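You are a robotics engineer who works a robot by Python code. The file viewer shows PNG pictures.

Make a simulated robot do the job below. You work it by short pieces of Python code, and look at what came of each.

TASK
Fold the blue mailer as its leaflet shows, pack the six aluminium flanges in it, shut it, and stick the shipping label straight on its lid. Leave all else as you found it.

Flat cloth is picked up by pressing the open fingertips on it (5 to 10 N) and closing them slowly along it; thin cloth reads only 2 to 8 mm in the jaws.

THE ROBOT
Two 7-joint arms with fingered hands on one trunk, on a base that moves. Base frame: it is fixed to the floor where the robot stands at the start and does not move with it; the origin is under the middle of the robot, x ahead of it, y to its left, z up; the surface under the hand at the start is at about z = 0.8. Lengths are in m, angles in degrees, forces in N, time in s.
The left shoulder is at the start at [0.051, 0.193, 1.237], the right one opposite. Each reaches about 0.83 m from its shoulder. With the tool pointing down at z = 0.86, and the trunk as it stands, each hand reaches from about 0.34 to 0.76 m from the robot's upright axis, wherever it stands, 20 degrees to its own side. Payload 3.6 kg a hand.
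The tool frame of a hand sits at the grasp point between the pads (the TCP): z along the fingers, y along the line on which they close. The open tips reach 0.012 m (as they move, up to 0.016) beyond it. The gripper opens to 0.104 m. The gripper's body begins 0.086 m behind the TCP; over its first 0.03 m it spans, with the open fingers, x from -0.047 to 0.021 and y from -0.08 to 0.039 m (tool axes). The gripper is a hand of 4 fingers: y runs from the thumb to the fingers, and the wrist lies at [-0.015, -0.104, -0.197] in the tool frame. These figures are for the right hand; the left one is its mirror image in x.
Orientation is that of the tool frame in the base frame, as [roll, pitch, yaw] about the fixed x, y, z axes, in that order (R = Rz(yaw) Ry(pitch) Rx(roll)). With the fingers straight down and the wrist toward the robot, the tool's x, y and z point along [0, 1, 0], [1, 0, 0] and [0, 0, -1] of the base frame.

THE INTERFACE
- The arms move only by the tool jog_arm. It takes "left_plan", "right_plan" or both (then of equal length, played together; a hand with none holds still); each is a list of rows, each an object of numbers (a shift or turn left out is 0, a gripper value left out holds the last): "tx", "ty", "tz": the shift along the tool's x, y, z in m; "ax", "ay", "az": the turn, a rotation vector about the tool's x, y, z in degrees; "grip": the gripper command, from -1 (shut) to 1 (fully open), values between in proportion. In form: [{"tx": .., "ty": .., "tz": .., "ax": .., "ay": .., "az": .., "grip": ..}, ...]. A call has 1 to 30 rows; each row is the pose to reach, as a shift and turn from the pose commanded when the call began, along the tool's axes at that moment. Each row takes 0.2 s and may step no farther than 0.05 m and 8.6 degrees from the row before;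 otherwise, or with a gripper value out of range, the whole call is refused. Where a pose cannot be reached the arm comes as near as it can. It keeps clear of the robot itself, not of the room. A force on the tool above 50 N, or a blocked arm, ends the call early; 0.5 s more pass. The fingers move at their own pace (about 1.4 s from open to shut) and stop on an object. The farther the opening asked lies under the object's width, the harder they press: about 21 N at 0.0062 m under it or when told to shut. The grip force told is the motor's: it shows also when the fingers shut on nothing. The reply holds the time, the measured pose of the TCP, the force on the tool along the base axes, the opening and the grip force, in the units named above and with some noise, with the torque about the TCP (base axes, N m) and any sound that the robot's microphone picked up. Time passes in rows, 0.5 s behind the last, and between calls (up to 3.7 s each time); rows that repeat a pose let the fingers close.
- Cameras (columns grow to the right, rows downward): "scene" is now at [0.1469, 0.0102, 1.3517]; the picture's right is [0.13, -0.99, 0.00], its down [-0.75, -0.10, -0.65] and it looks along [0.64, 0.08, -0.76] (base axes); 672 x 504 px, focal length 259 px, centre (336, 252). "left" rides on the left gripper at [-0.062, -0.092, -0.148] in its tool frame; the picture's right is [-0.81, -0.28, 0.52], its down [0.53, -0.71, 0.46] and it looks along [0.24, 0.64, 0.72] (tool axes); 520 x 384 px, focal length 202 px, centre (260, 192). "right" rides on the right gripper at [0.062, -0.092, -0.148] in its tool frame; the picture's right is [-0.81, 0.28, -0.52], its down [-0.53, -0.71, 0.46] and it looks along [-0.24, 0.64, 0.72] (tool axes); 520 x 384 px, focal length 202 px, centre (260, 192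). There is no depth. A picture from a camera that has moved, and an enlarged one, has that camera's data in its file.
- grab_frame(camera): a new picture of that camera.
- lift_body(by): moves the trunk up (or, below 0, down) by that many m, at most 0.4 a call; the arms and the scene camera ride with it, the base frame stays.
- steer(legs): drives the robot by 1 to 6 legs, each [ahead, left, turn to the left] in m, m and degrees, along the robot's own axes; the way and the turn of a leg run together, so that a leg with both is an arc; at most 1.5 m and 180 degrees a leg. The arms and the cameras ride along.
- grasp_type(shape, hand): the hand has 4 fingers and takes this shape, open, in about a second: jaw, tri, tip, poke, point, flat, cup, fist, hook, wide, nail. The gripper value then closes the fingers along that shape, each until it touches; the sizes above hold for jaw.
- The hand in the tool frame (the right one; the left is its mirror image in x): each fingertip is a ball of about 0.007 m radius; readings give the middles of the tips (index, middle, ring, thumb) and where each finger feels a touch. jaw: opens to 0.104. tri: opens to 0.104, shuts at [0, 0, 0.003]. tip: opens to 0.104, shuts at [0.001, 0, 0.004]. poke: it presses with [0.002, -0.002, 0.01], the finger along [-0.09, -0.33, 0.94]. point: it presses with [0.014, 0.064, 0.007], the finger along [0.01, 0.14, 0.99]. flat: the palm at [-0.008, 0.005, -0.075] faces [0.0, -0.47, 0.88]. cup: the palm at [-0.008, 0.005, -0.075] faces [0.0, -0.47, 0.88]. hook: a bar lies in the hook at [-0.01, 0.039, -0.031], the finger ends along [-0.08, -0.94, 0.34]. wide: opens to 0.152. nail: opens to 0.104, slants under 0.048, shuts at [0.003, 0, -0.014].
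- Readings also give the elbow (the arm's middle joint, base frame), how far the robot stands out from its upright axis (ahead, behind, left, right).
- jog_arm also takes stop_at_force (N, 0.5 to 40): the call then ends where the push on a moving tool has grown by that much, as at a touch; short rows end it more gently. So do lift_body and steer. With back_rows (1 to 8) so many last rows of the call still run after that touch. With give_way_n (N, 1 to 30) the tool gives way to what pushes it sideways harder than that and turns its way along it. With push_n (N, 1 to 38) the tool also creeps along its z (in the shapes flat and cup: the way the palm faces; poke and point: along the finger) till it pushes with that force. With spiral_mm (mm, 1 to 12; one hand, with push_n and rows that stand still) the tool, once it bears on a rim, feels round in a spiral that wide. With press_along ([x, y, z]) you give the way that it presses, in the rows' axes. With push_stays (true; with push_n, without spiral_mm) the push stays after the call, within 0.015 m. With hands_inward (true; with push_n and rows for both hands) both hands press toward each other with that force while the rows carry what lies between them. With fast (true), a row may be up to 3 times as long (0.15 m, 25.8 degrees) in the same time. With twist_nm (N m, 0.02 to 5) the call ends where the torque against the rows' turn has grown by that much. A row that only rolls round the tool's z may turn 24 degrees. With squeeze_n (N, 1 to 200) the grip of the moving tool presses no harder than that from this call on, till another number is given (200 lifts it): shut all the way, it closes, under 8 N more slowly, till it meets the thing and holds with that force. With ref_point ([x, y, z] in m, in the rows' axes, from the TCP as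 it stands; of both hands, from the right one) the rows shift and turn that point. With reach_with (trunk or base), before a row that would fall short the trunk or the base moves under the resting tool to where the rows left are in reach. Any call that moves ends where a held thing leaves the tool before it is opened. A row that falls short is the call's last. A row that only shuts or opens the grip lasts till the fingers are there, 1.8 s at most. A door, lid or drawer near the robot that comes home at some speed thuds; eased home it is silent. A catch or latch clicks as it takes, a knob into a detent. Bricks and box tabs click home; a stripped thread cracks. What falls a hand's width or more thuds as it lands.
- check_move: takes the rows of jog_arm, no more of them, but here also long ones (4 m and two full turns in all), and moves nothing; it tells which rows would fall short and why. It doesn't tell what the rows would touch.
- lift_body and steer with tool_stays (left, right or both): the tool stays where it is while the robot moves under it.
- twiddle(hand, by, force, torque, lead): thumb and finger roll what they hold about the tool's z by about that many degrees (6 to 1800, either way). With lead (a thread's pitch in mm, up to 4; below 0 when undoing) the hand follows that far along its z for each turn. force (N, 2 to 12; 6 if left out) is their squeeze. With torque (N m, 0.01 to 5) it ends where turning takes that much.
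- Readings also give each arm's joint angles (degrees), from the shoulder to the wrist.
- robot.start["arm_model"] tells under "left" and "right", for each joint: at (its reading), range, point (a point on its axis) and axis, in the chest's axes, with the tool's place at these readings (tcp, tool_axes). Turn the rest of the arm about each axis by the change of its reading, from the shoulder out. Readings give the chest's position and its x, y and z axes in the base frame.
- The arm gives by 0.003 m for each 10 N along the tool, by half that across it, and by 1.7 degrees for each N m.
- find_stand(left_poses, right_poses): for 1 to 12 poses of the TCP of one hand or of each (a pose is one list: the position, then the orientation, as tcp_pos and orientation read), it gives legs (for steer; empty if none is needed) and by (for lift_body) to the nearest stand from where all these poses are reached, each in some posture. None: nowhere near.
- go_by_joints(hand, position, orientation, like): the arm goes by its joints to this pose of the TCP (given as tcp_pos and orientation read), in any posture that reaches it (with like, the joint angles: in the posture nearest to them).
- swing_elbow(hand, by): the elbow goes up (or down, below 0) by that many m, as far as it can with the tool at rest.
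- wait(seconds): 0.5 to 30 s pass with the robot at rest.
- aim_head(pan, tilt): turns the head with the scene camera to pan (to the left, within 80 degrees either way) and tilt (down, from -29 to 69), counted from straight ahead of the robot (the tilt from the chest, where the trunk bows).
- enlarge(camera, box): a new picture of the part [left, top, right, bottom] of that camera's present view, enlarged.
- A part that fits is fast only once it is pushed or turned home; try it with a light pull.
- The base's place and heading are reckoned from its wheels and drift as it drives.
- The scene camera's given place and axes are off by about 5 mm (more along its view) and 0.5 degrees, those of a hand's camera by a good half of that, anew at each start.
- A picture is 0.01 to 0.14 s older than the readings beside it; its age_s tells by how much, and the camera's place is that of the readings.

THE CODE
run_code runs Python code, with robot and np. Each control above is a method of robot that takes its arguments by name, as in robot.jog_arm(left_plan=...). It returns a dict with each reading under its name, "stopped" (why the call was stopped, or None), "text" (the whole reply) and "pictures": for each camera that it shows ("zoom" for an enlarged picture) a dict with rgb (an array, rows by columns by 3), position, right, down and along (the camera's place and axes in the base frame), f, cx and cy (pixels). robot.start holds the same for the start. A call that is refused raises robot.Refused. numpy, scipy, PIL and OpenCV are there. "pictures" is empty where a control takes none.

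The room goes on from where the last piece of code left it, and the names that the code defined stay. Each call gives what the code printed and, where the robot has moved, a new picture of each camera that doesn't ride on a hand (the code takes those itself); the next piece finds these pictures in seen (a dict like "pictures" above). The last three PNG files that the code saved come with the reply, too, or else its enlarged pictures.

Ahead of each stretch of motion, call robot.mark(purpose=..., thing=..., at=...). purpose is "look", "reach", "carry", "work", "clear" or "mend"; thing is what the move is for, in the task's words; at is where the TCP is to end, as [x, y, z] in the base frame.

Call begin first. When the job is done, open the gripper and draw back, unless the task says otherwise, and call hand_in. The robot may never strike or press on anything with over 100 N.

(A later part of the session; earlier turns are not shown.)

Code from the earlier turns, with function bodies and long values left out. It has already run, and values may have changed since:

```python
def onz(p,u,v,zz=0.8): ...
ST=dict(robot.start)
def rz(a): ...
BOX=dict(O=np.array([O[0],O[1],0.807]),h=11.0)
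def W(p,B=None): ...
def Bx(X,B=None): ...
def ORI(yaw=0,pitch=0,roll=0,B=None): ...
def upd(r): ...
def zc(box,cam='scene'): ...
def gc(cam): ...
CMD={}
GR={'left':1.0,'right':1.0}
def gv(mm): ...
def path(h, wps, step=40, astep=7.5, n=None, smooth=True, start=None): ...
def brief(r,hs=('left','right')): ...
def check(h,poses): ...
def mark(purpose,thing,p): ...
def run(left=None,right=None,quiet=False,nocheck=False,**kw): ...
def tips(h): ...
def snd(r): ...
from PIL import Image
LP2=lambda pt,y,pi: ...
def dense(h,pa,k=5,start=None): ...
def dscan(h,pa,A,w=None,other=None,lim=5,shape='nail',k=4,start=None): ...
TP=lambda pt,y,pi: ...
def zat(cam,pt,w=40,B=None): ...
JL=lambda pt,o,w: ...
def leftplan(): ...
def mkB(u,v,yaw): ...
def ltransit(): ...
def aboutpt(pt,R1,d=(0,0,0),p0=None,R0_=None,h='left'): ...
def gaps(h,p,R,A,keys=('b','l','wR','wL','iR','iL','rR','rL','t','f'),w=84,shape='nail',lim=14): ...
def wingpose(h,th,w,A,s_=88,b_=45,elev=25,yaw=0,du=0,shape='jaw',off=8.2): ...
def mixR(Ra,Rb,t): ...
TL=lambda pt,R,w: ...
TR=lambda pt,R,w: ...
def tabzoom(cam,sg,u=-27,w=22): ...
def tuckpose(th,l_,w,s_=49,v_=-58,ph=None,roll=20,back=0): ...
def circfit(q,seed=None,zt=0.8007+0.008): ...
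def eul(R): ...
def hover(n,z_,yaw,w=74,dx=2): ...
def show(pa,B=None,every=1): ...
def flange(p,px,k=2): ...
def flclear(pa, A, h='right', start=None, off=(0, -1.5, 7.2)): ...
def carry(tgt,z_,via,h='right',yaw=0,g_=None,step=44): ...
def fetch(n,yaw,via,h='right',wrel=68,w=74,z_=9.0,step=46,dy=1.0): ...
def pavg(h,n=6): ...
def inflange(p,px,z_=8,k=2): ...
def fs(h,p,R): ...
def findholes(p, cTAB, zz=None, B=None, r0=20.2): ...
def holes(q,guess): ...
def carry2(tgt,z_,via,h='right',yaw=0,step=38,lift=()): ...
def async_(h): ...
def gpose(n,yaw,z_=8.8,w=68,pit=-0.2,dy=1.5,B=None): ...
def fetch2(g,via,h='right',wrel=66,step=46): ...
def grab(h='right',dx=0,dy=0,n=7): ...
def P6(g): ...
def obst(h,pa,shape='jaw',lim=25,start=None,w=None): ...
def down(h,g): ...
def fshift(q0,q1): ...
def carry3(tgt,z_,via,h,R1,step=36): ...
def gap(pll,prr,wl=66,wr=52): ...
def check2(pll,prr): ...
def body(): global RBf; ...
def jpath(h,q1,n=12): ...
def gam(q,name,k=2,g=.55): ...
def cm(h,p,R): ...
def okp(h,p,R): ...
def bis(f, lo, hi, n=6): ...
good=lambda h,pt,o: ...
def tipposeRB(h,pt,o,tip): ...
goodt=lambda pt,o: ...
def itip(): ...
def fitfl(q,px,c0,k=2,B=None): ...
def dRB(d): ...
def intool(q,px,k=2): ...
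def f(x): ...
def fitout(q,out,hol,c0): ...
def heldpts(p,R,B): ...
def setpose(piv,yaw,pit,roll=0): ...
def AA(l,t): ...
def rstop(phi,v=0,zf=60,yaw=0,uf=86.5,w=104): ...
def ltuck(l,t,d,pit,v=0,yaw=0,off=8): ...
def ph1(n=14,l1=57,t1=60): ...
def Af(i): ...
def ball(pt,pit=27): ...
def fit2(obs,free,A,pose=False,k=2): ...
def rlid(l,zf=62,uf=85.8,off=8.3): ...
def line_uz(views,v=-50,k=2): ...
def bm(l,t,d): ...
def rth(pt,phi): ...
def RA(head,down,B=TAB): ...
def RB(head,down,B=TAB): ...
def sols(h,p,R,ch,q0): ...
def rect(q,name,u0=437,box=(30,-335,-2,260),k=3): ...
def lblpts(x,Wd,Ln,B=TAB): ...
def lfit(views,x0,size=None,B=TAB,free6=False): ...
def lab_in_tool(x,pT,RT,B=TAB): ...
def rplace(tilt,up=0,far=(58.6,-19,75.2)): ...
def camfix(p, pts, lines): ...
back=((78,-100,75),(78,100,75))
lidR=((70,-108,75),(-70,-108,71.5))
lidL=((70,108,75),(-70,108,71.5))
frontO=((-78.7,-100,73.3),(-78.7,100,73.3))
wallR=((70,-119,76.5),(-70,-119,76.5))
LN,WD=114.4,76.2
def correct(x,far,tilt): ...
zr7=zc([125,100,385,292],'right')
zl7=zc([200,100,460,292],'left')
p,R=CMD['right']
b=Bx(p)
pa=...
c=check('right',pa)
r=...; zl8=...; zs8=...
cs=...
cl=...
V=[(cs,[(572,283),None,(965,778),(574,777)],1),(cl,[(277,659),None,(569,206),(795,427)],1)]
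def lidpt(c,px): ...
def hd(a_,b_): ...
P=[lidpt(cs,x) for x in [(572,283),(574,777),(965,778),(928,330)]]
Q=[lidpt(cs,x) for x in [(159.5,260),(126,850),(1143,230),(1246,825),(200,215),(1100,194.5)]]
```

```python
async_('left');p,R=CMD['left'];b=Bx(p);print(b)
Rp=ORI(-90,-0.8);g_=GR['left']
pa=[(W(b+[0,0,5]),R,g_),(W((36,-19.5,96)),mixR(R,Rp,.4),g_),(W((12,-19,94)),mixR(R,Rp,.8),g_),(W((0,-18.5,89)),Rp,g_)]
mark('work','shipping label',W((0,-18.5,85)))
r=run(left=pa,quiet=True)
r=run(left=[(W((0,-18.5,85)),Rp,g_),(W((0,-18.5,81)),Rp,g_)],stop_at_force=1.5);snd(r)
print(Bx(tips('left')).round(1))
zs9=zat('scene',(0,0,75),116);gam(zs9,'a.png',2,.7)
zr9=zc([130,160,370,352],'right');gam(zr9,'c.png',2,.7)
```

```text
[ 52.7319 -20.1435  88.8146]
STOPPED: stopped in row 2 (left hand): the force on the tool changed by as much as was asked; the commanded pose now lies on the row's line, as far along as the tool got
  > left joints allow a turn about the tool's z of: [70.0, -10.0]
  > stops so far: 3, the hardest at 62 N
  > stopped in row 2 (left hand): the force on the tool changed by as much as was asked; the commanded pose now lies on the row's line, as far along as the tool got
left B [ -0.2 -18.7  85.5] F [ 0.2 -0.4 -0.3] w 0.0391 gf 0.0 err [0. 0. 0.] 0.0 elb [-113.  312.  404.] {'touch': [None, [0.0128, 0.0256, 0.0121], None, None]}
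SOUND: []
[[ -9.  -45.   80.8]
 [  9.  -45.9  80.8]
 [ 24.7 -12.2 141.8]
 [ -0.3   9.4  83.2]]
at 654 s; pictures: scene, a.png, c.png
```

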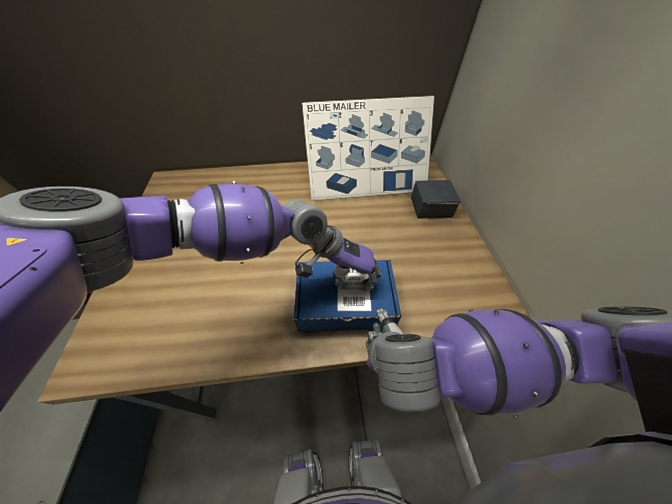

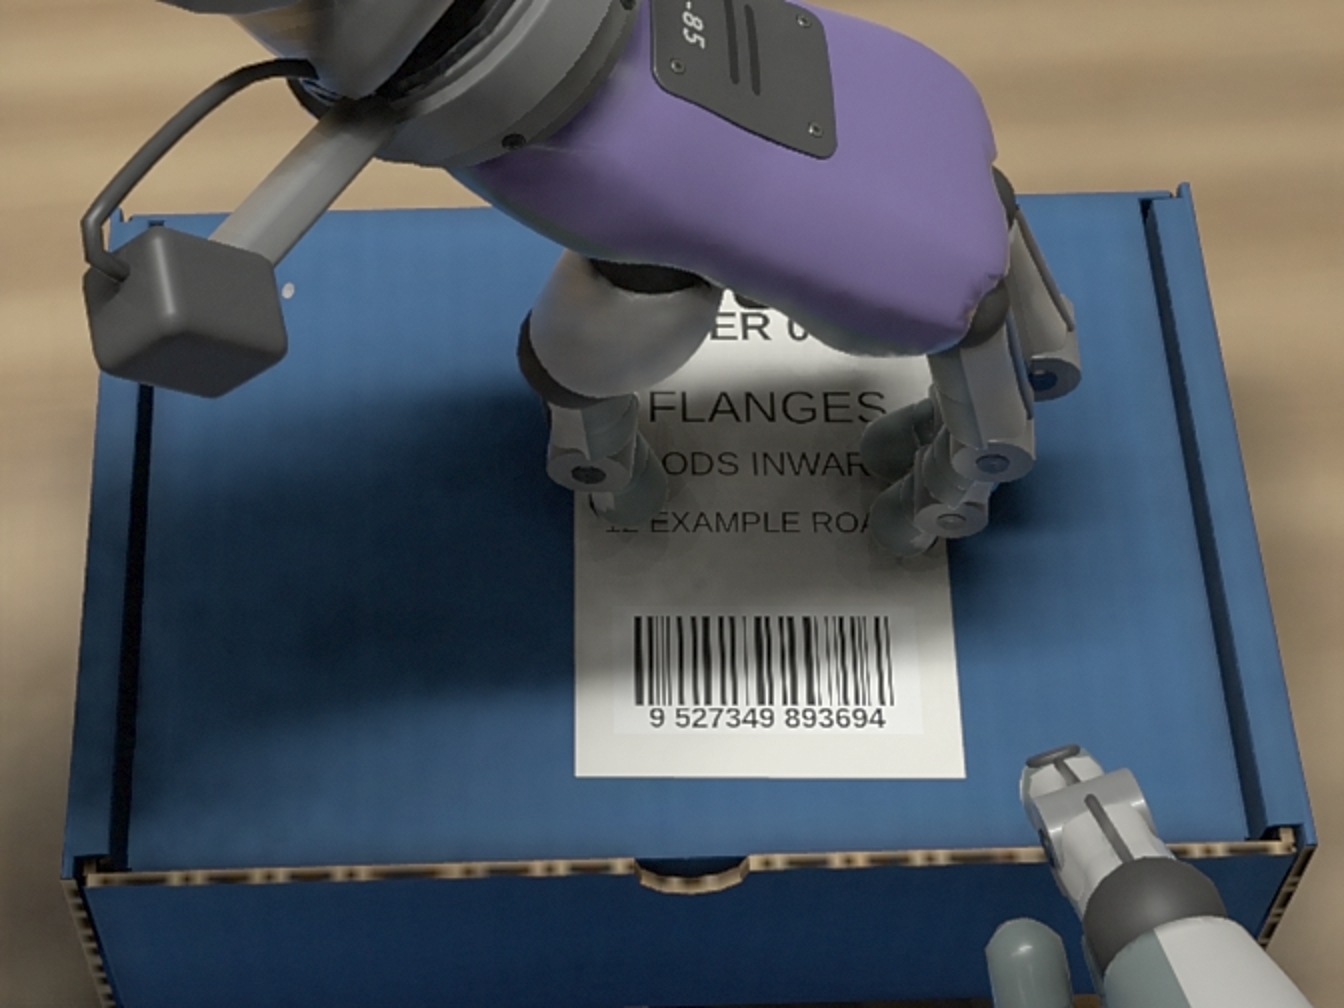

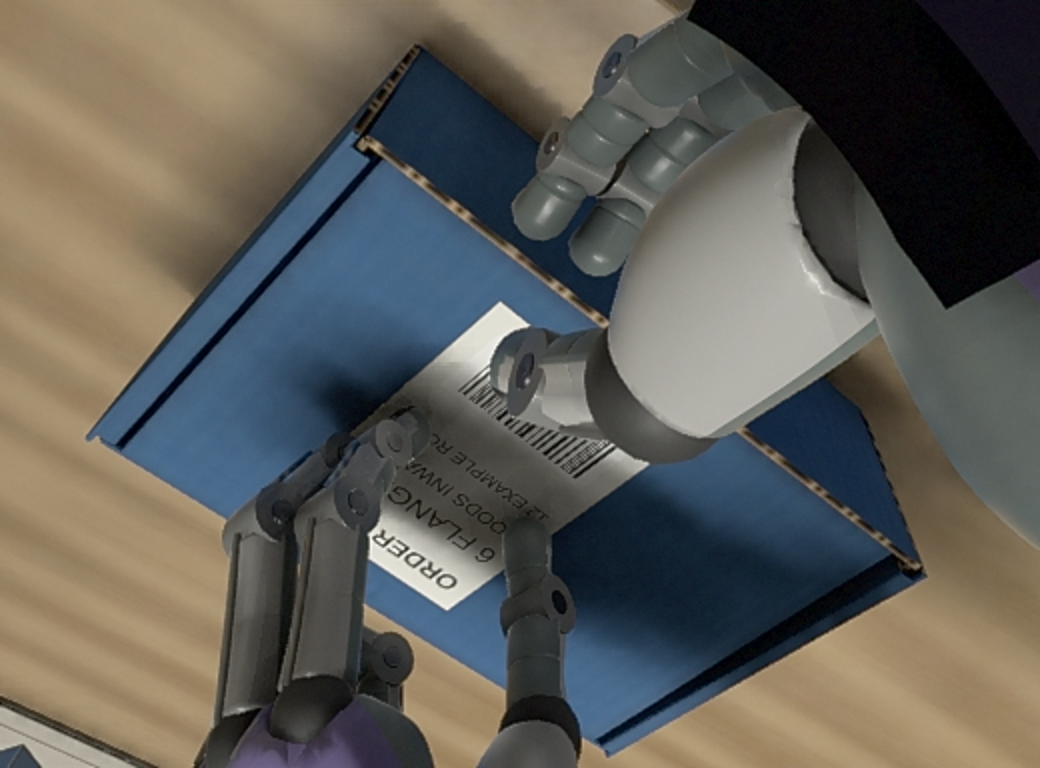

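```python
async_('left');p,R=CMD['left'];b=Bx(p);print(b)
R1=ORI(-90,-0.1);R2=ORI(-88.8,-0.1);R3=ORI(-87.6,-0.1)
pa=[(W(b+[0,0,-1.1]),R1,g_),(W(b+[0,0,-1.1]),R1,g_),(W(b+[.5,-.6,-1.1]),R2,g_),(W(b+[1,-1.2,-1.1]),R3,g_)]
r=run(left=pa);snd(r)
zs10=zat('scene',(0,0,75),116);gam(zs10,'a.png',2,.7)
zr10=zc([130,160,370,352],'right');gam(zr10,'c.png',2,.7)
```

```text
[ -0.2121 -19.324   86.4808]
  > left joints allow a turn about the tool's z of: [80.0, 0.0]
  > stops so far: 3, the hardest at 62 N
left B [  1.3 -20.2  84.8] F [ 0.6 -0.9  0.1] w 0.0388 gf 0.1 err [ 0.5  0.3 -0.6] 0.3 elb [-116.  317.  409.] {'touch': [None, [0.0126, 0.0256, 0.012], None, None]}
SOUND: []
at 655 s; pictures: scene, a.png, c.png
```

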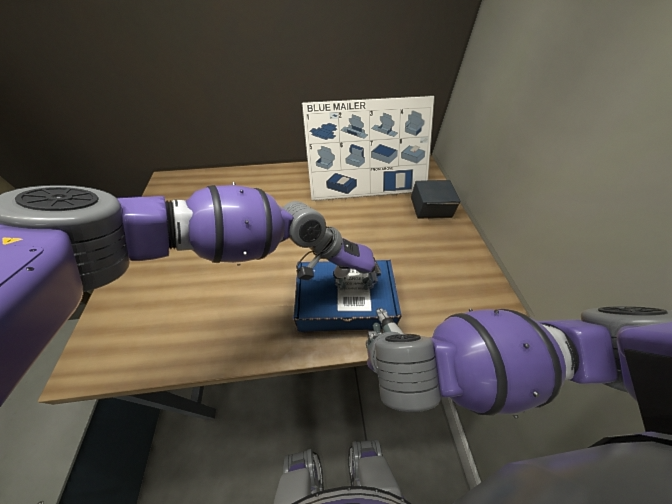

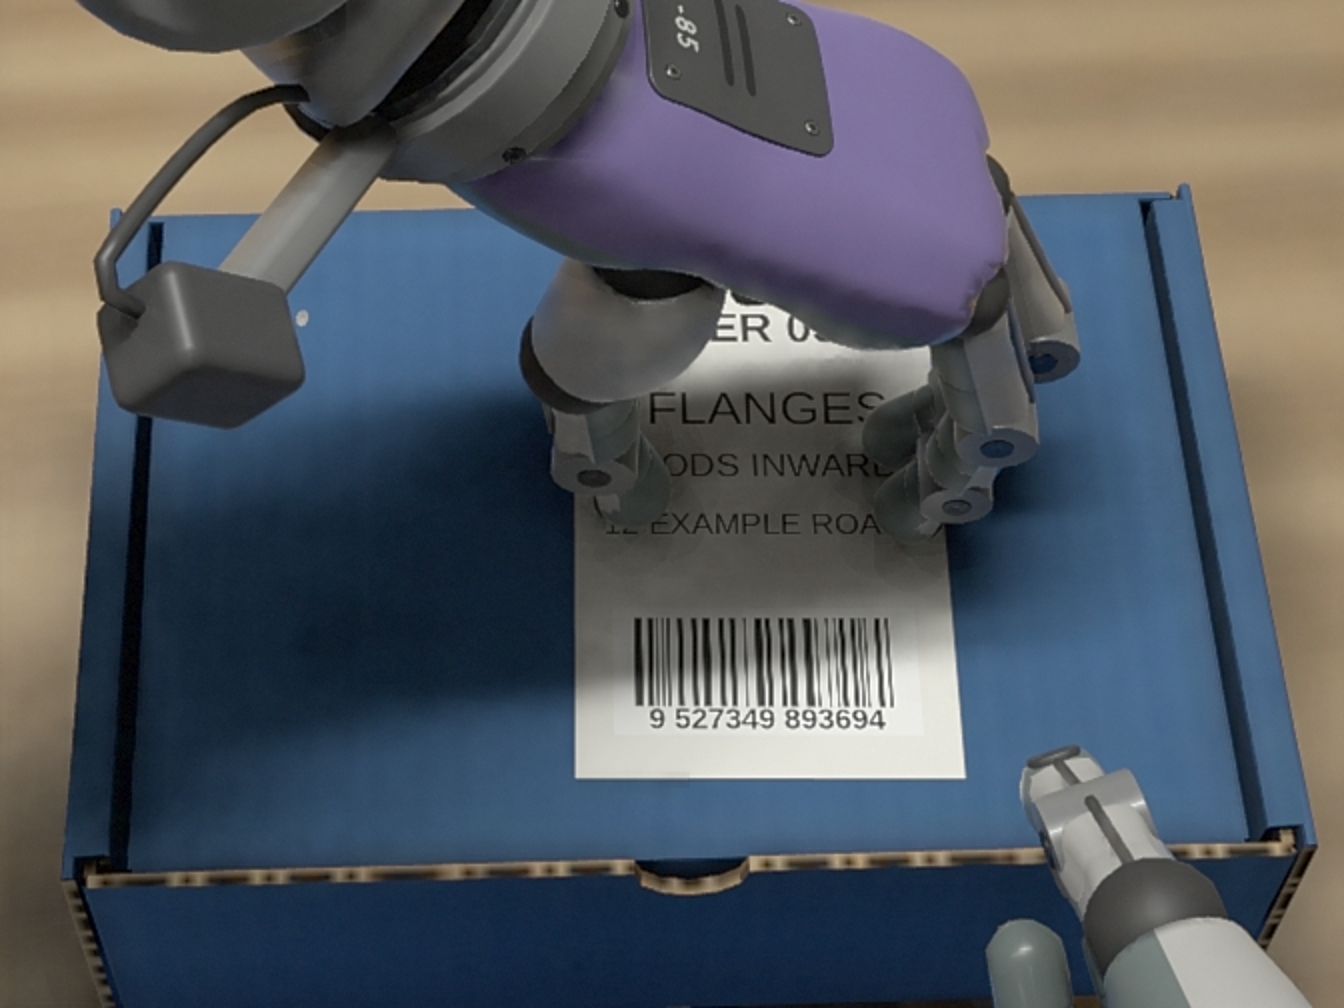

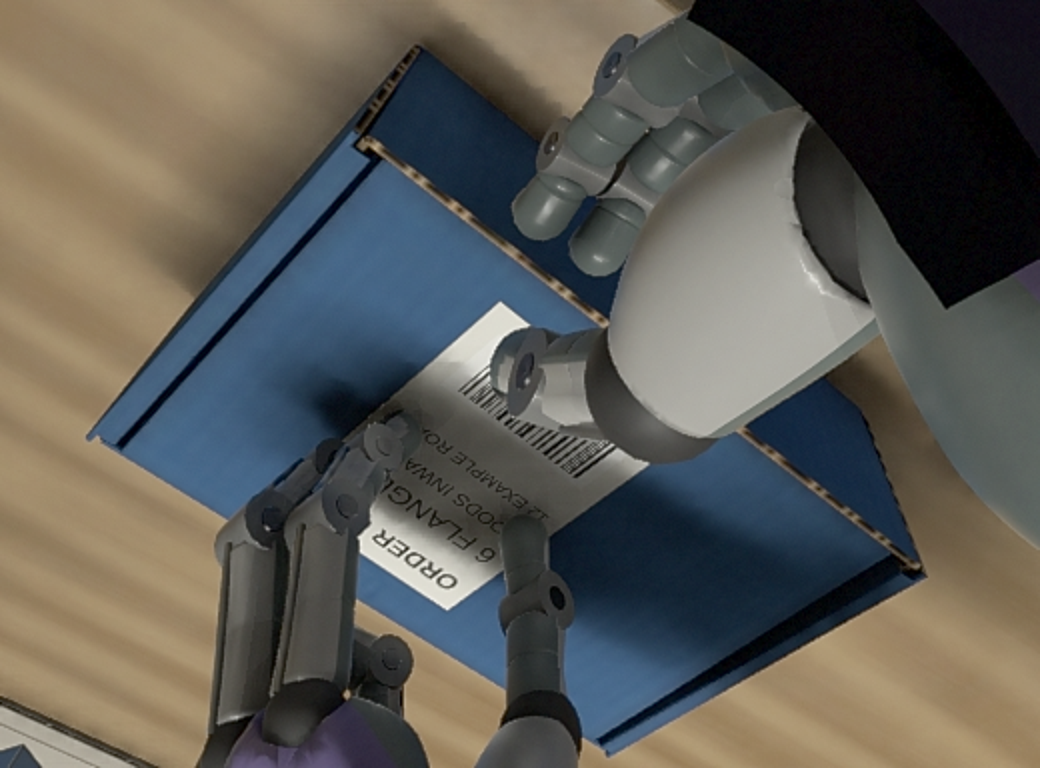

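```python
p,R=CMD['left']
def yawed(a): return (p,rz(a)@R,g_)
r=run(left=[yawed(0)]*4+[yawed(.7),yawed(1.4),yawed(2.1),yawed(2.1)],push_n=4,nocheck=True);snd(r)
zs11=zat('scene',(0,0,75),116);gam(zs11,'a.png',2,.7)
zr11=zc([130,160,370,352],'right');gam(zr11,'c.png',2,.7)
```

```text
> left joints allow a turn about the tool's z of: [80.0, 0.0]
  > stops so far: 3, the hardest at 62 N
left B [  0.5 -20.5  85.3] F [-1.4  0.7  4.3] w 0.0392 gf 0.0 err [-0.2  0.1  1.3] 0.0 elb [-118.  319.  404.] {'touch': [None, [0.0126, 0.0247, 0.0117], None, [-0.0029, -0.0314, 0.0124]]}
SOUND: []
at 657 s; pictures: scene, a.png, c.png
```

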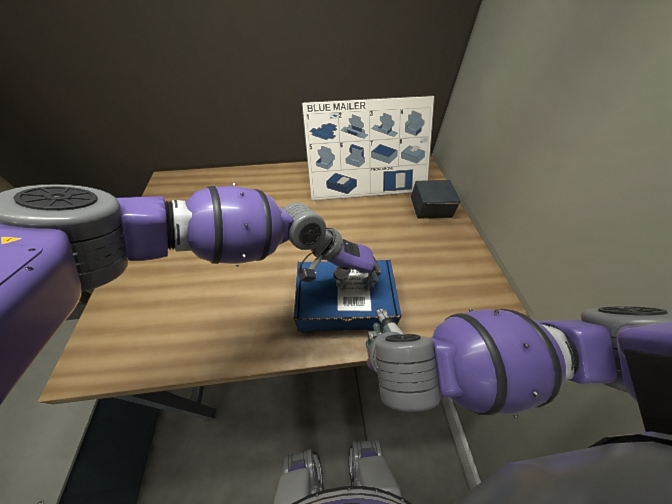

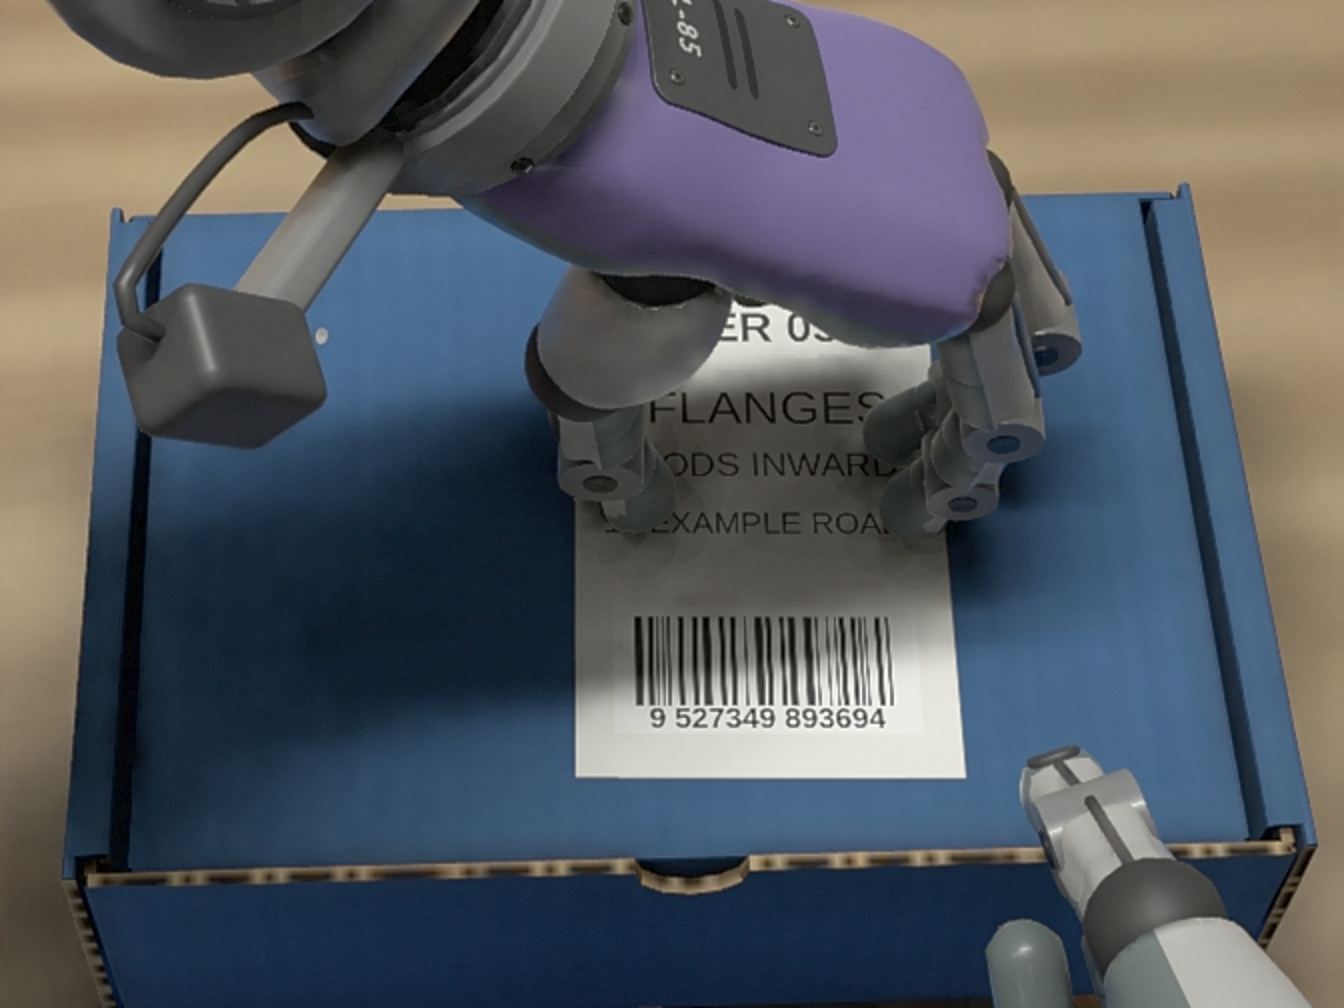

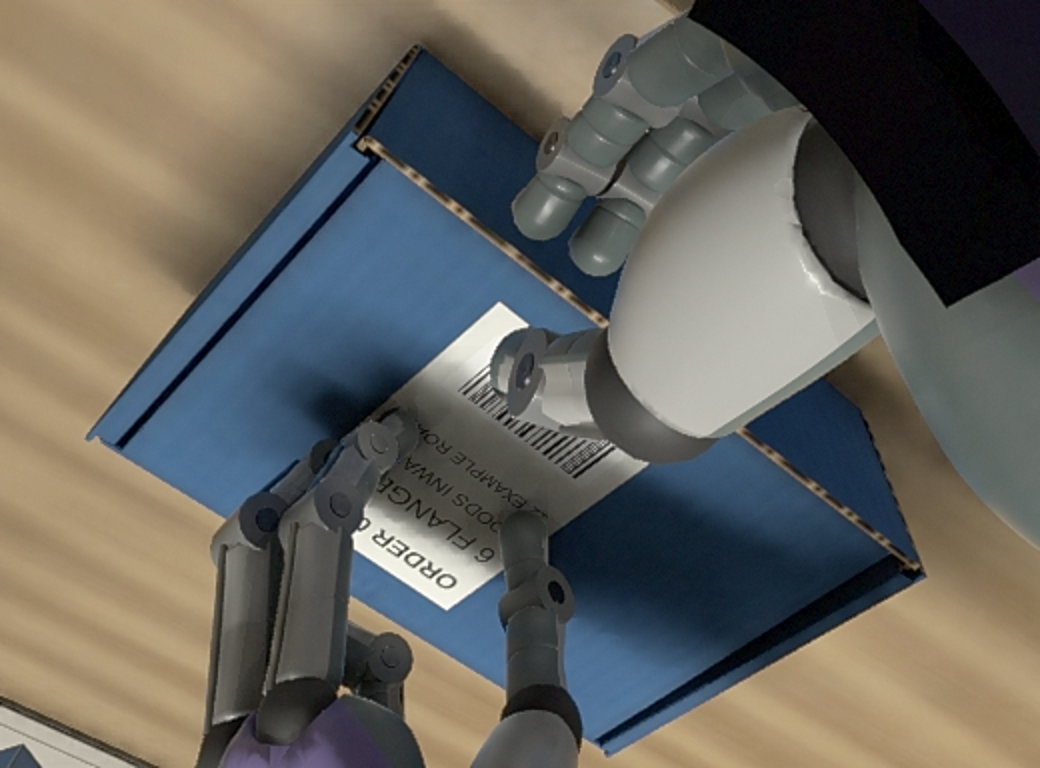

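```python
p,R=CMD['left'];b=Bx(p);print(b)
Rd=ORI(-88,-0.1,1.5)
def dab(u,z0): return (W((u,-19,z0)),Rd,g_)
far=[(W(b+[0,0,4]),R,g_),(W((18,-19.5,94)),mixR(R,Rd,.5),g_),dab(38,91),dab(40,86),dab(40,83),dab(40,83)]
near=[dab(40,90),dab(14,96),dab(-16,95),dab(-39,89),dab(-42,83.5),dab(-42,80.4),dab(-42,80.4)]
xr=[(CMD['right'][0],CMD['right'][1],GR['right'])]
g0=gap(far+near,xr,40,22);c=check('left',far+near);print(c)
print([Bx(far[-1][0]+Rd@np.array(t_)).round(1) for t_ in ST['left_fingertips']])
if g0>12 and c.startswith('every'):
    mark('work','shipping label',W(b))
    r=run(left=[(W(b+[0,0,-2]),R,g_)]*2,nocheck=True);snd(r)
    if not r['stopped'] and np.linalg.norm(ST['left_contact_force'])<18:
        mark('work','shipping label',far[-1][0]);r=run(left=far,nocheck=True);snd(r)
        if not r['stopped'] and np.linalg.norm(ST['left_contact_force'])<18:
            mark('work','shipping label',near[-1][0]);r=run(left=near,nocheck=True);snd(r)
zs12=zat('scene',(0,0,75),116);gam(zs12,'a.png',2,.7)
zr12=zc([130,160,370,352],'right');gam(zr12,'c.png',2,.7)
```

```text
[  0.6889 -20.6185  84.0085]
gap [73, 89, 107, 109, 109, 109, 109, 84, 54, 30, 27, 27, 27]
every row is in reach
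[array([ 31.1, -45.7,  78.8]), array([ 50.5, -45.8,  78.9]), array([ 62.8, -10.9, 139.9]), array([38.9,  9.1, 80.3])]
  > left joints allow a turn about the tool's z of: [80.0, 0.0]
  > stops so far: 3, the hardest at 62 N
left B [  0.2 -20.7  84.9] F [-1.8  1.1  6.2] w 0.0407 gf 0.2 err [-0.5 -0.1  2.9] 0.2 elb [-118.  316.  405.] {'touch': [[-0.0054, 0.0277, 0.012], [0.0128, 0.0253, 0.0118], None, None]}
SOUND: []
  > left joints allow a turn about the tool's z of: [50.0, -10.0]
  > stops so far: 3, the hardest at 62 N
left B [ 39.6 -18.7  87.3] F [-0.7 -0.8  6.5] w 0.0417 gf 0.1 err [-0.4  0.3  4.3] 0.2 elb [-115.  298.  395.] {'touch': [[-0.0108, 0.0278, 0.0121], None, None, None]}
SOUND: []
  > left joints allow a turn about the tool's z of: [0.0, 0.0]
  > stops so far: 3, the hardest at 62 N
left B [-42.  -18.4  83.5] F [-0.1  0.5  4.6] w 0.041 gf 0.2 err [-0.   0.6  3.1] 0.2 elb [-117.  330.  416.] {'touch': [[-0.0114, 0.028, 0.0116], [0.0129, 0.0249, 0.0119], None, None]}
SOUND: []
at 661 s; pictures: scene, a.png, c.png
```

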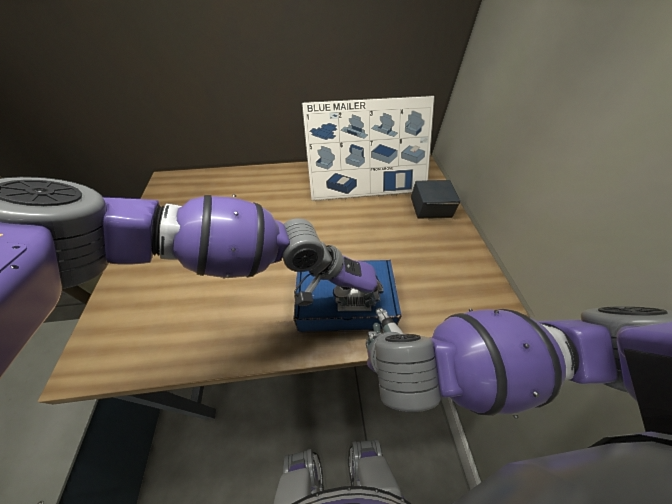

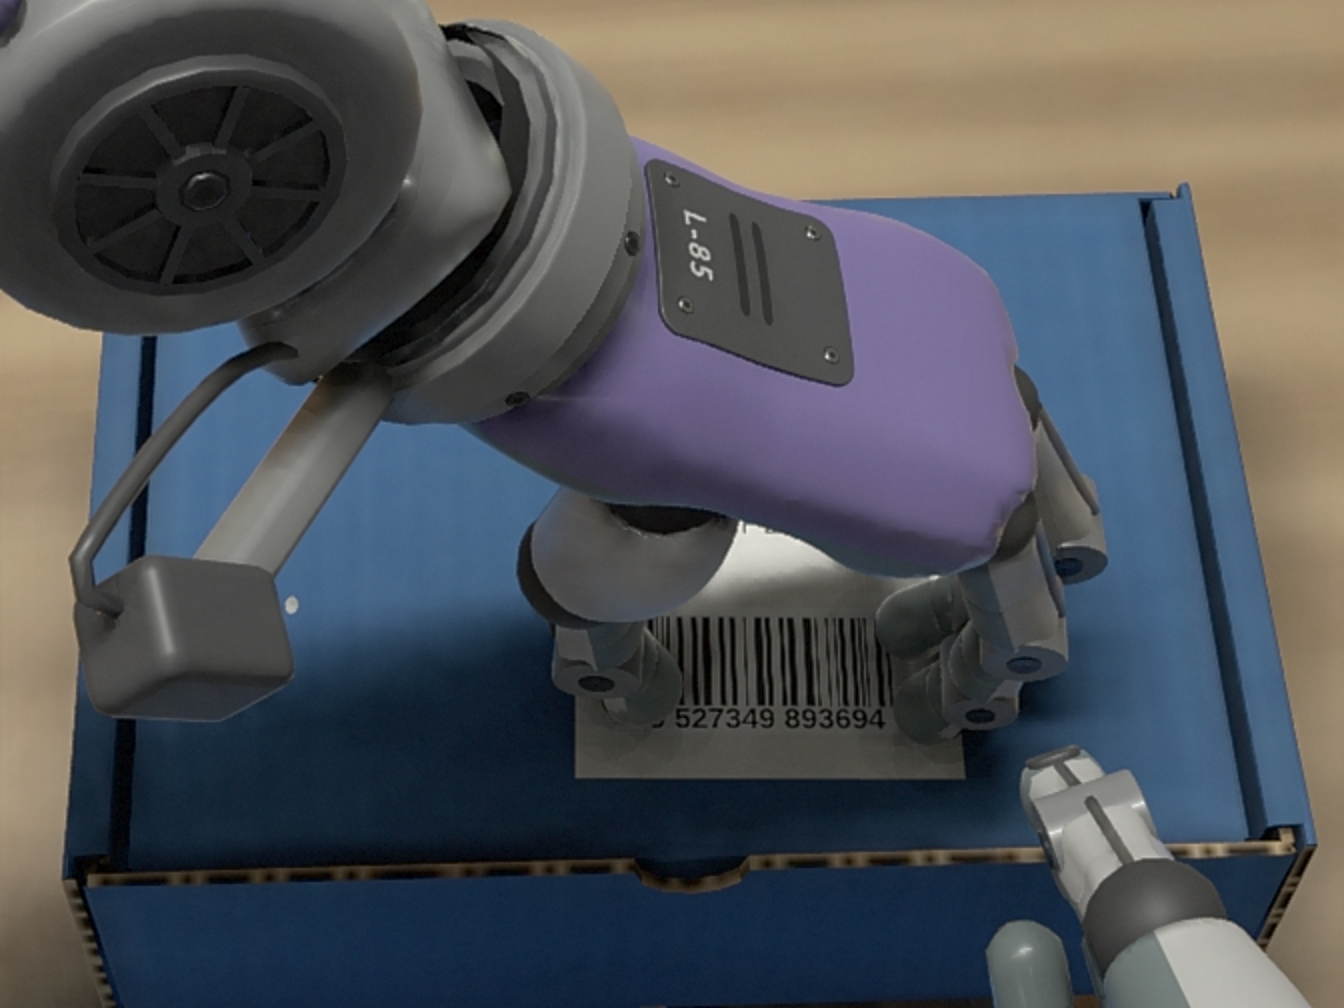

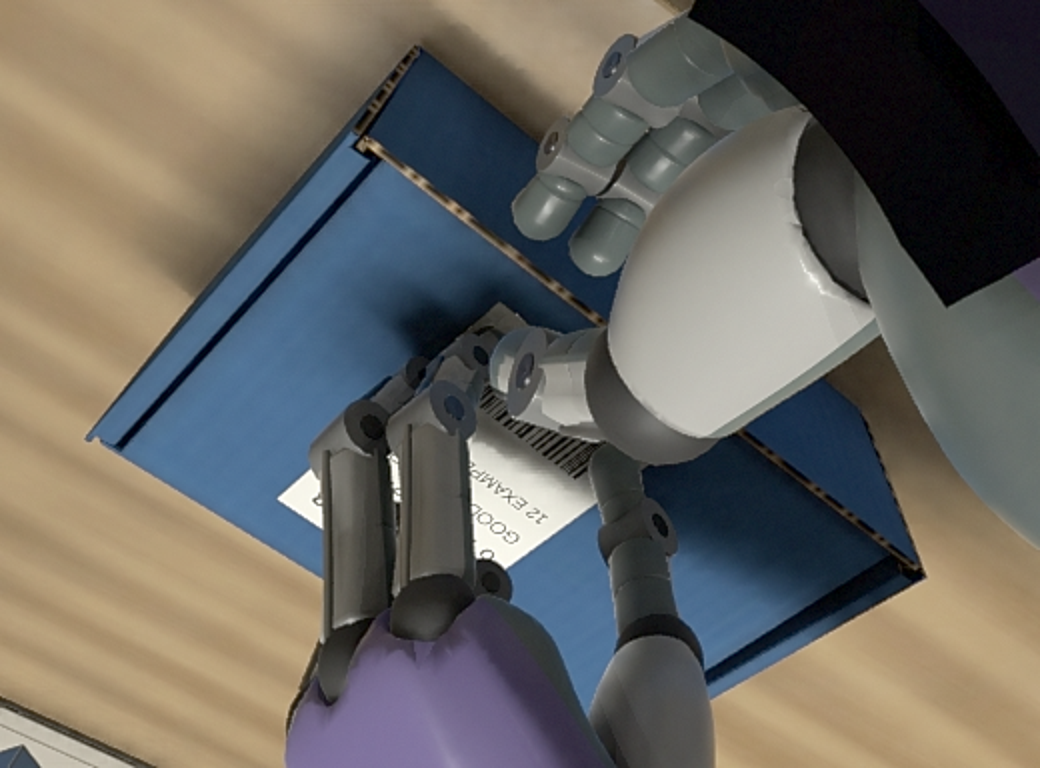

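```python
p,R=CMD['left'];Rd=ORI(-88,1.6,1.5)
r=run(left=[(p,Rd,g_)]*5,push_n=12,nocheck=True);snd(r)
print(Bx(CMD['left'][0]),Bx(tips('left')).round(1),ST['left_joint angles'])
zr13=zc([130,160,370,352],'right');gam(zr13,'c.png',2,.7)
```

```text
> left joints allow a turn about the tool's z of: [0.0, 0.0]
  > stops so far: 3, the hardest at 62 N
left B [-41.9 -19.6  82.4] F [-1.3 -0.5 12.9] w 0.0391 gf 0.1 err [-0.2 -0.   3.9] 0.0 elb [-121.  331.  412.] {'mean force': [-1.11, 2.1, 12.45], 'touch': [None, None, None, [-0.0042, -0.0309, 0.0121]]}
SOUND: []
[-41.6343 -19.5113  78.5281] [[-48.3 -46.9  79. ]
 [-32.3 -46.1  79. ]
 [-18.8 -10.4 139.1]
 [-43.2   8.   79.1]] [83.2, 18.4, -112.7, 94.1, 83.5, -27.6, -19.7]
at 663 s; pictures: scene, c.png
```

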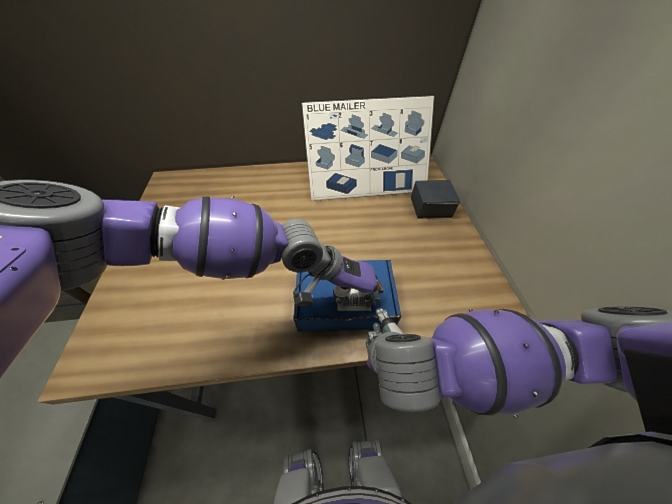

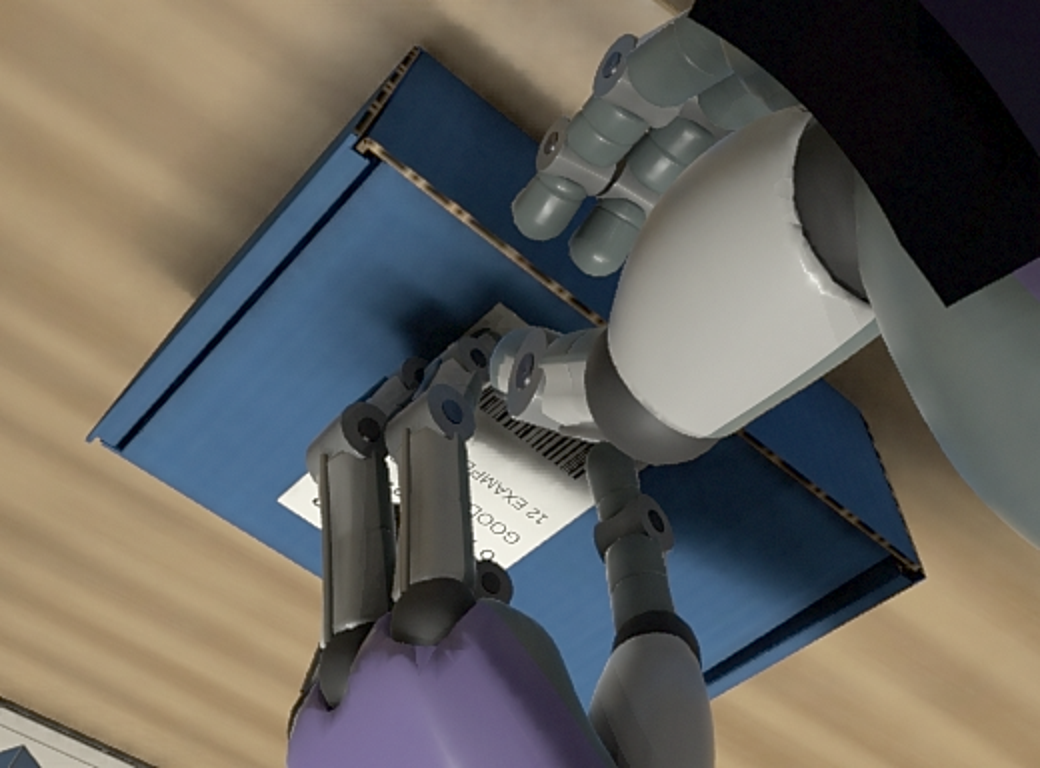

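```python
Rd=ORI(-88,0.9,1.5);p,R=CMD['left']
def dab(u,z0,w): return (W((u,-19,z0)),Rd,gv(w))
ok=True
for pa in ([dab(-42,88,40),dab(-30,95,30),dab(-12,95,18),dab(-2,90,14),dab(-1,85,14)],[dab(-1,90,14),dab(12,96,26),dab(30,96,38),dab(39,91,40),dab(40,86.3,40)]):
    if not ok: break
    mark('work','shipping label',pa[-1][0])
    r=run(left=pa,quiet=True);ok=not r['stopped']
    if ok:
        r=run(left=[pa[-1]]*4,push_n=12,nocheck=True);snd(r);ok=not r['stopped']
zr14=zc([130,160,370,352],'right');gam(zr14,'c.png',2,.7)
```

```text
> left joints allow a turn about the tool's z of: [90.0, 0.0]
  > stops so far: 3, the hardest at 62 N
left B [ -2.9 -19.8  84.2] F [-1.2 -1.  12.6] w 0.014 gf 0.1 err [-0.2 -0.1  3.8] 0.0 elb [-118.  326.  402.] {'mean force': [-0.63, -0.08, 12.02], 'touch': [None, None, None, [-0.0036, -0.0157, 0.0115]]}
SOUND: []
  > left joints allow a turn about the tool's z of: [50.0, -10.0]
  > stops so far: 3, the hardest at 62 N
left B [ 41.2 -16.8  86.4] F [-1.2  0.1 11.8] w 0.0407 gf 0.1 err [-0.2  0.   3.5] 0.0 elb [-116.  301.  392.] {'mean force': [-1.32, 0.84, 10.6], 'touch': [[-0.0141, 0.0271, 0.0119], None, None, [-0.0034, -0.032, 0.012]]}
SOUND: []
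at 668 s; pictures: scene, c.png
```

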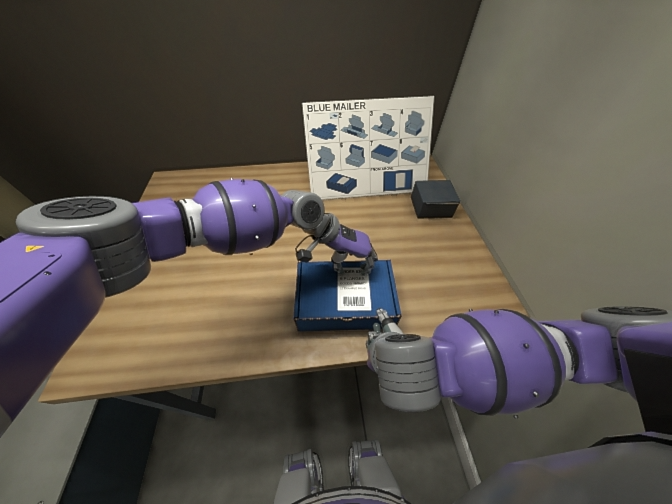

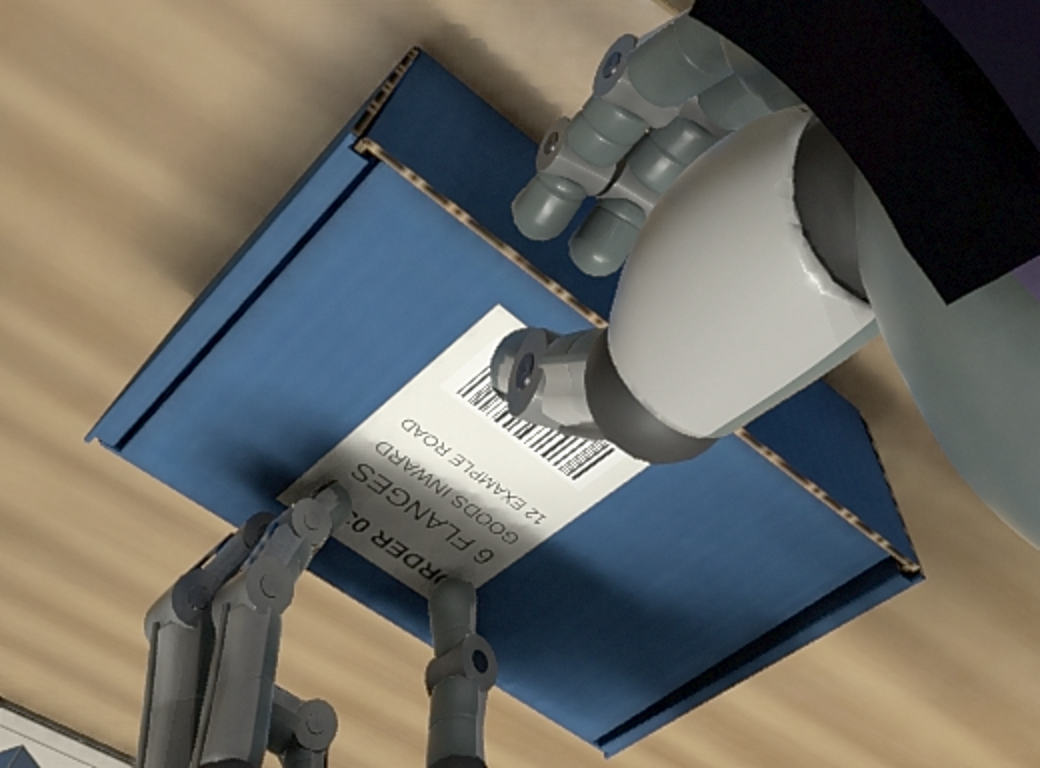

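```python
p,R=CMD['left'];b=Bx(p);Lf=(W((-10,215,185)),ORI(-55,8),1)
pll=[(W(b+[0,0,10]),R,g_)]+path('left',[(W(b+[-2,14,45]),R,gv(55)),(W((22,100,168)),mixR(R,Lf[1],.5),gv(85)),Lf],step=36,start=(W(b+[0,0,10]),R,g_))
p,R=CMD['right'];b=Bx(p)
prr=path('right',[(W(b+[-4,-22,16]),R,gv(95))],n=8)
dscan('left',pll[1:],AA(91.5,88),lim=15,shape='jaw',start=pll[0]);dscan('right',prr,AA(91.5,88),lim=15,shape='jaw');g0=gap(pll,prr,100,95);c=check2(pll,prr);print(c[:200])
if c.startswith('every') and g0>20:
    mark('clear','mailer',Lf[0])
    r=run(left=pll,right=prr,nocheck=True);snd(r);body()
    zs15=zat('scene',(0,0,75),116);gam(zs15,'a.png',2,.7)
    pl=gc('left');gam(pl,'b.png',2,.7)
```

```text
left 8 rows {}
right 8 rows {}
gap [92, 96, 103, 116, 138, 163, 191, 222, 251]
every row is in reach
left fingertips at the last pose, as now bent (base frame): [[0.494, 0.341, 0.985], [0.507, 0.353, 0.985], [0.492, 0.395, 1.038], [0.464, 0.389, 0.978]]
right fingertips at the l
  > left joints allow a turn about the tool's z of: [0.0, 0.0]
  > right joints allow a turn about the tool's z of: [0.0, -20.0]
  > stops so far: 3, the hardest at 62 N
left B [ -9.  215.4 182.9] F [-0.2  0.4  0.2] w 0.0966 gf 0.0 err [ 1.   0.4 -2.1] 0.5 elb [-270.  514.  470.] {}
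right B [-106.8  -82.8  130.6] F [ 0.2  0.3 -0.3] w 0.0944 gf 0.0 err [ 0.3  3.1 -0.3] 0.5 elb [-227. -361.  307.] {}
SOUND: []
base TAB [-358.   34.] chest [ -10.    2. 1310.] bow 8.7 out [0.447, 0.26, 0.532, 0.475] travel [-0.529, 0.007] L [397. 142. 986.] R [ 271. -145.  934.] elbows [ 166.  464. 1273.] [ 124. -411. 1110.]
at 671 s; pictures: scene, a.png, b.png
```

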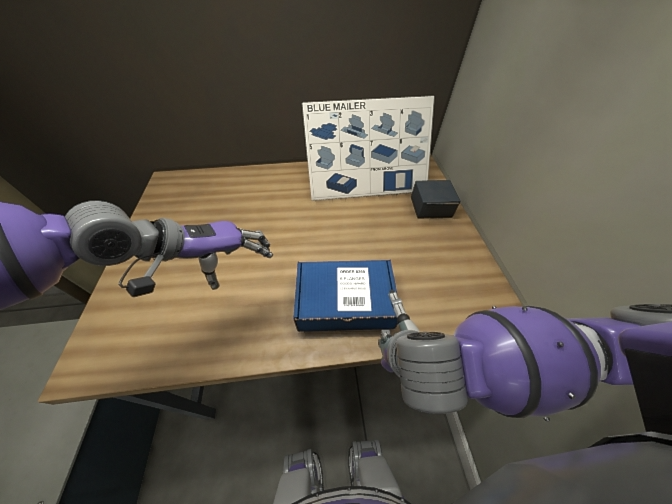

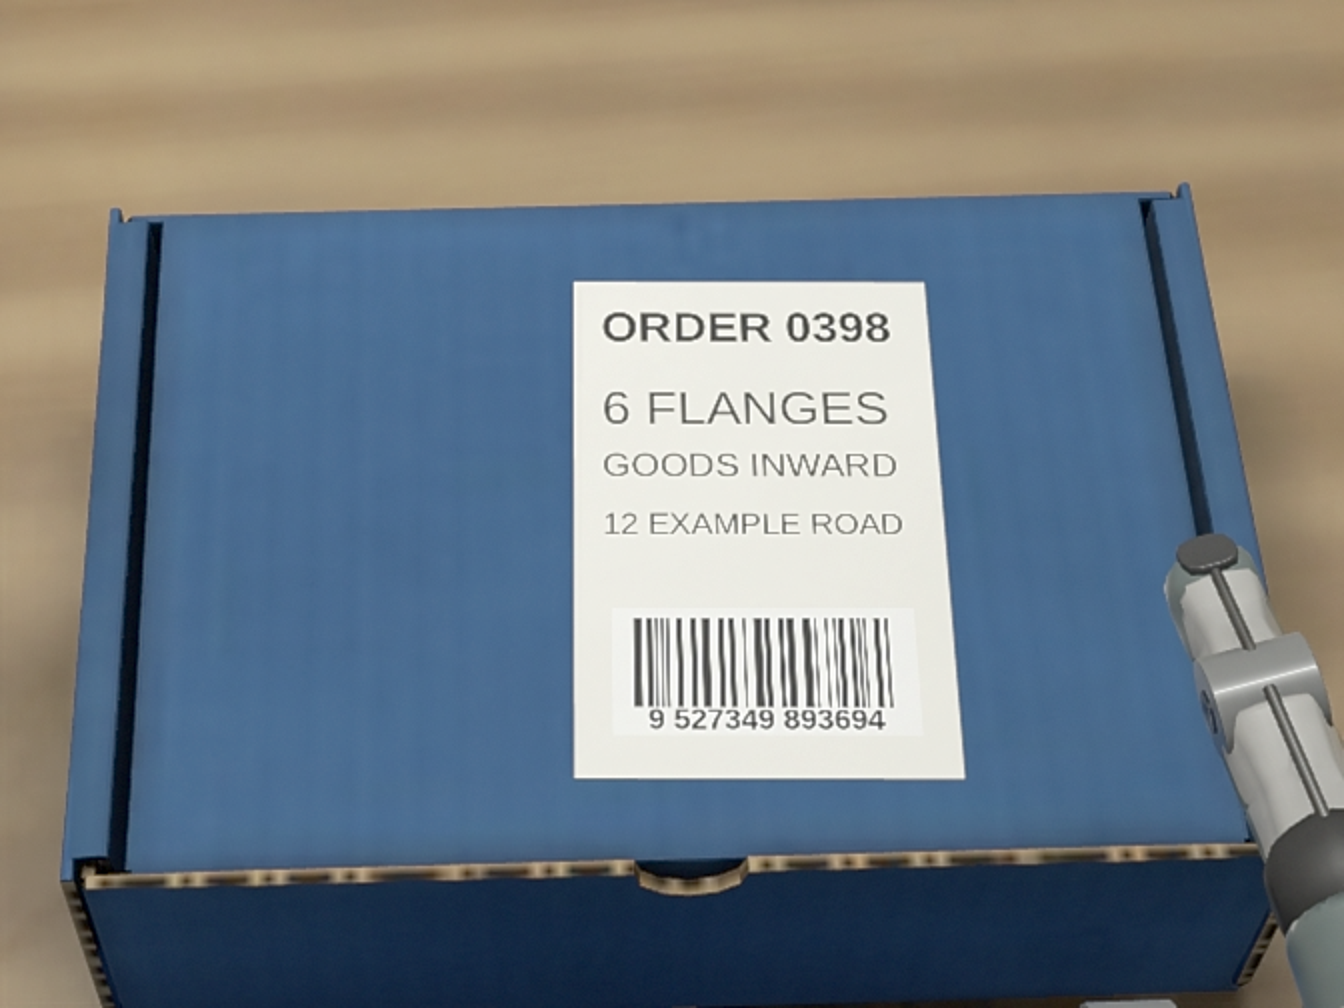

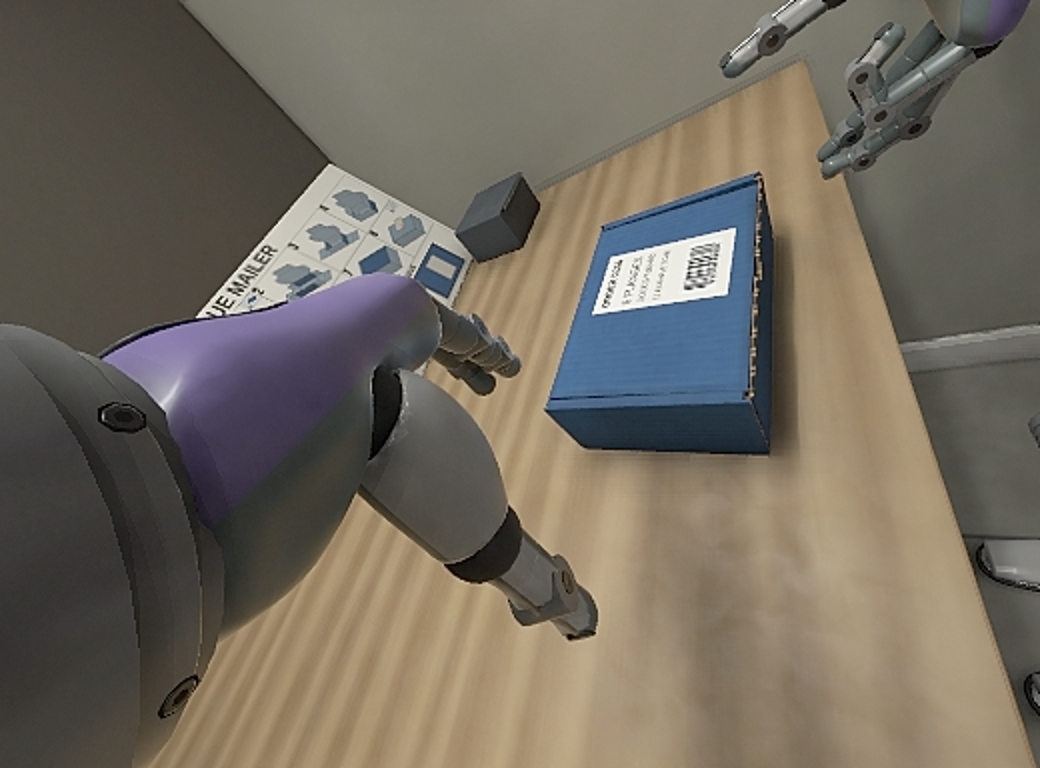

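```python
d=rz(11)@np.array([-100,25,0.])/1000;bh=ST['robot x, y, heading'][2];leg=d@rz(bh)
mark('clear','mailer',np.array(ST['right_tcp_pos'])+d)
r=upd(robot.steer(legs=[[float(leg[0]),float(leg[1]),0.0]]));async_('left');async_('right');brief(r);snd(r);body()
zf=zat('scene',(0,0,60),112);gam(zf,'a.png',2,.75)
ps=gc('scene');s0=robot.start['pictures']['scene']
Image.fromarray(np.concatenate([s0['rgb'],ps['rgb']],1)).save('b.png')
zl=zat('left',(0,0,60),150);gam(zl,'c.png',2,.7)
```

```text
> stops so far: 3, the hardest at 62 N
left B [-112.2  231.   182.3] F [ 0.6  0.1 -0.2] w 0.0952 gf 0.0 err [-0.5  0.4 -0.4] 0.1 elb [-374.  531.  469.] {}
right B [-207.6  -66.5  130.6] F [ 0.3 -0.2  0.8] w 0.0945 gf 0.1 err [0.4 1.3 0. ] 0.1 elb [-329. -345.  310.] {}
SOUND: []
base TAB [-457.   60.] chest [ -11.    1. 1309.] bow 8.7 out [0.447, 0.26, 0.531, 0.475] travel [-0.529, 0.007] L [395. 138. 985.] R [ 270. -148.  934.] elbows [ 164.  463. 1272.] [ 121. -413. 1113.]
at 674 s; pictures: scene, a.png, b.png, c.png
```

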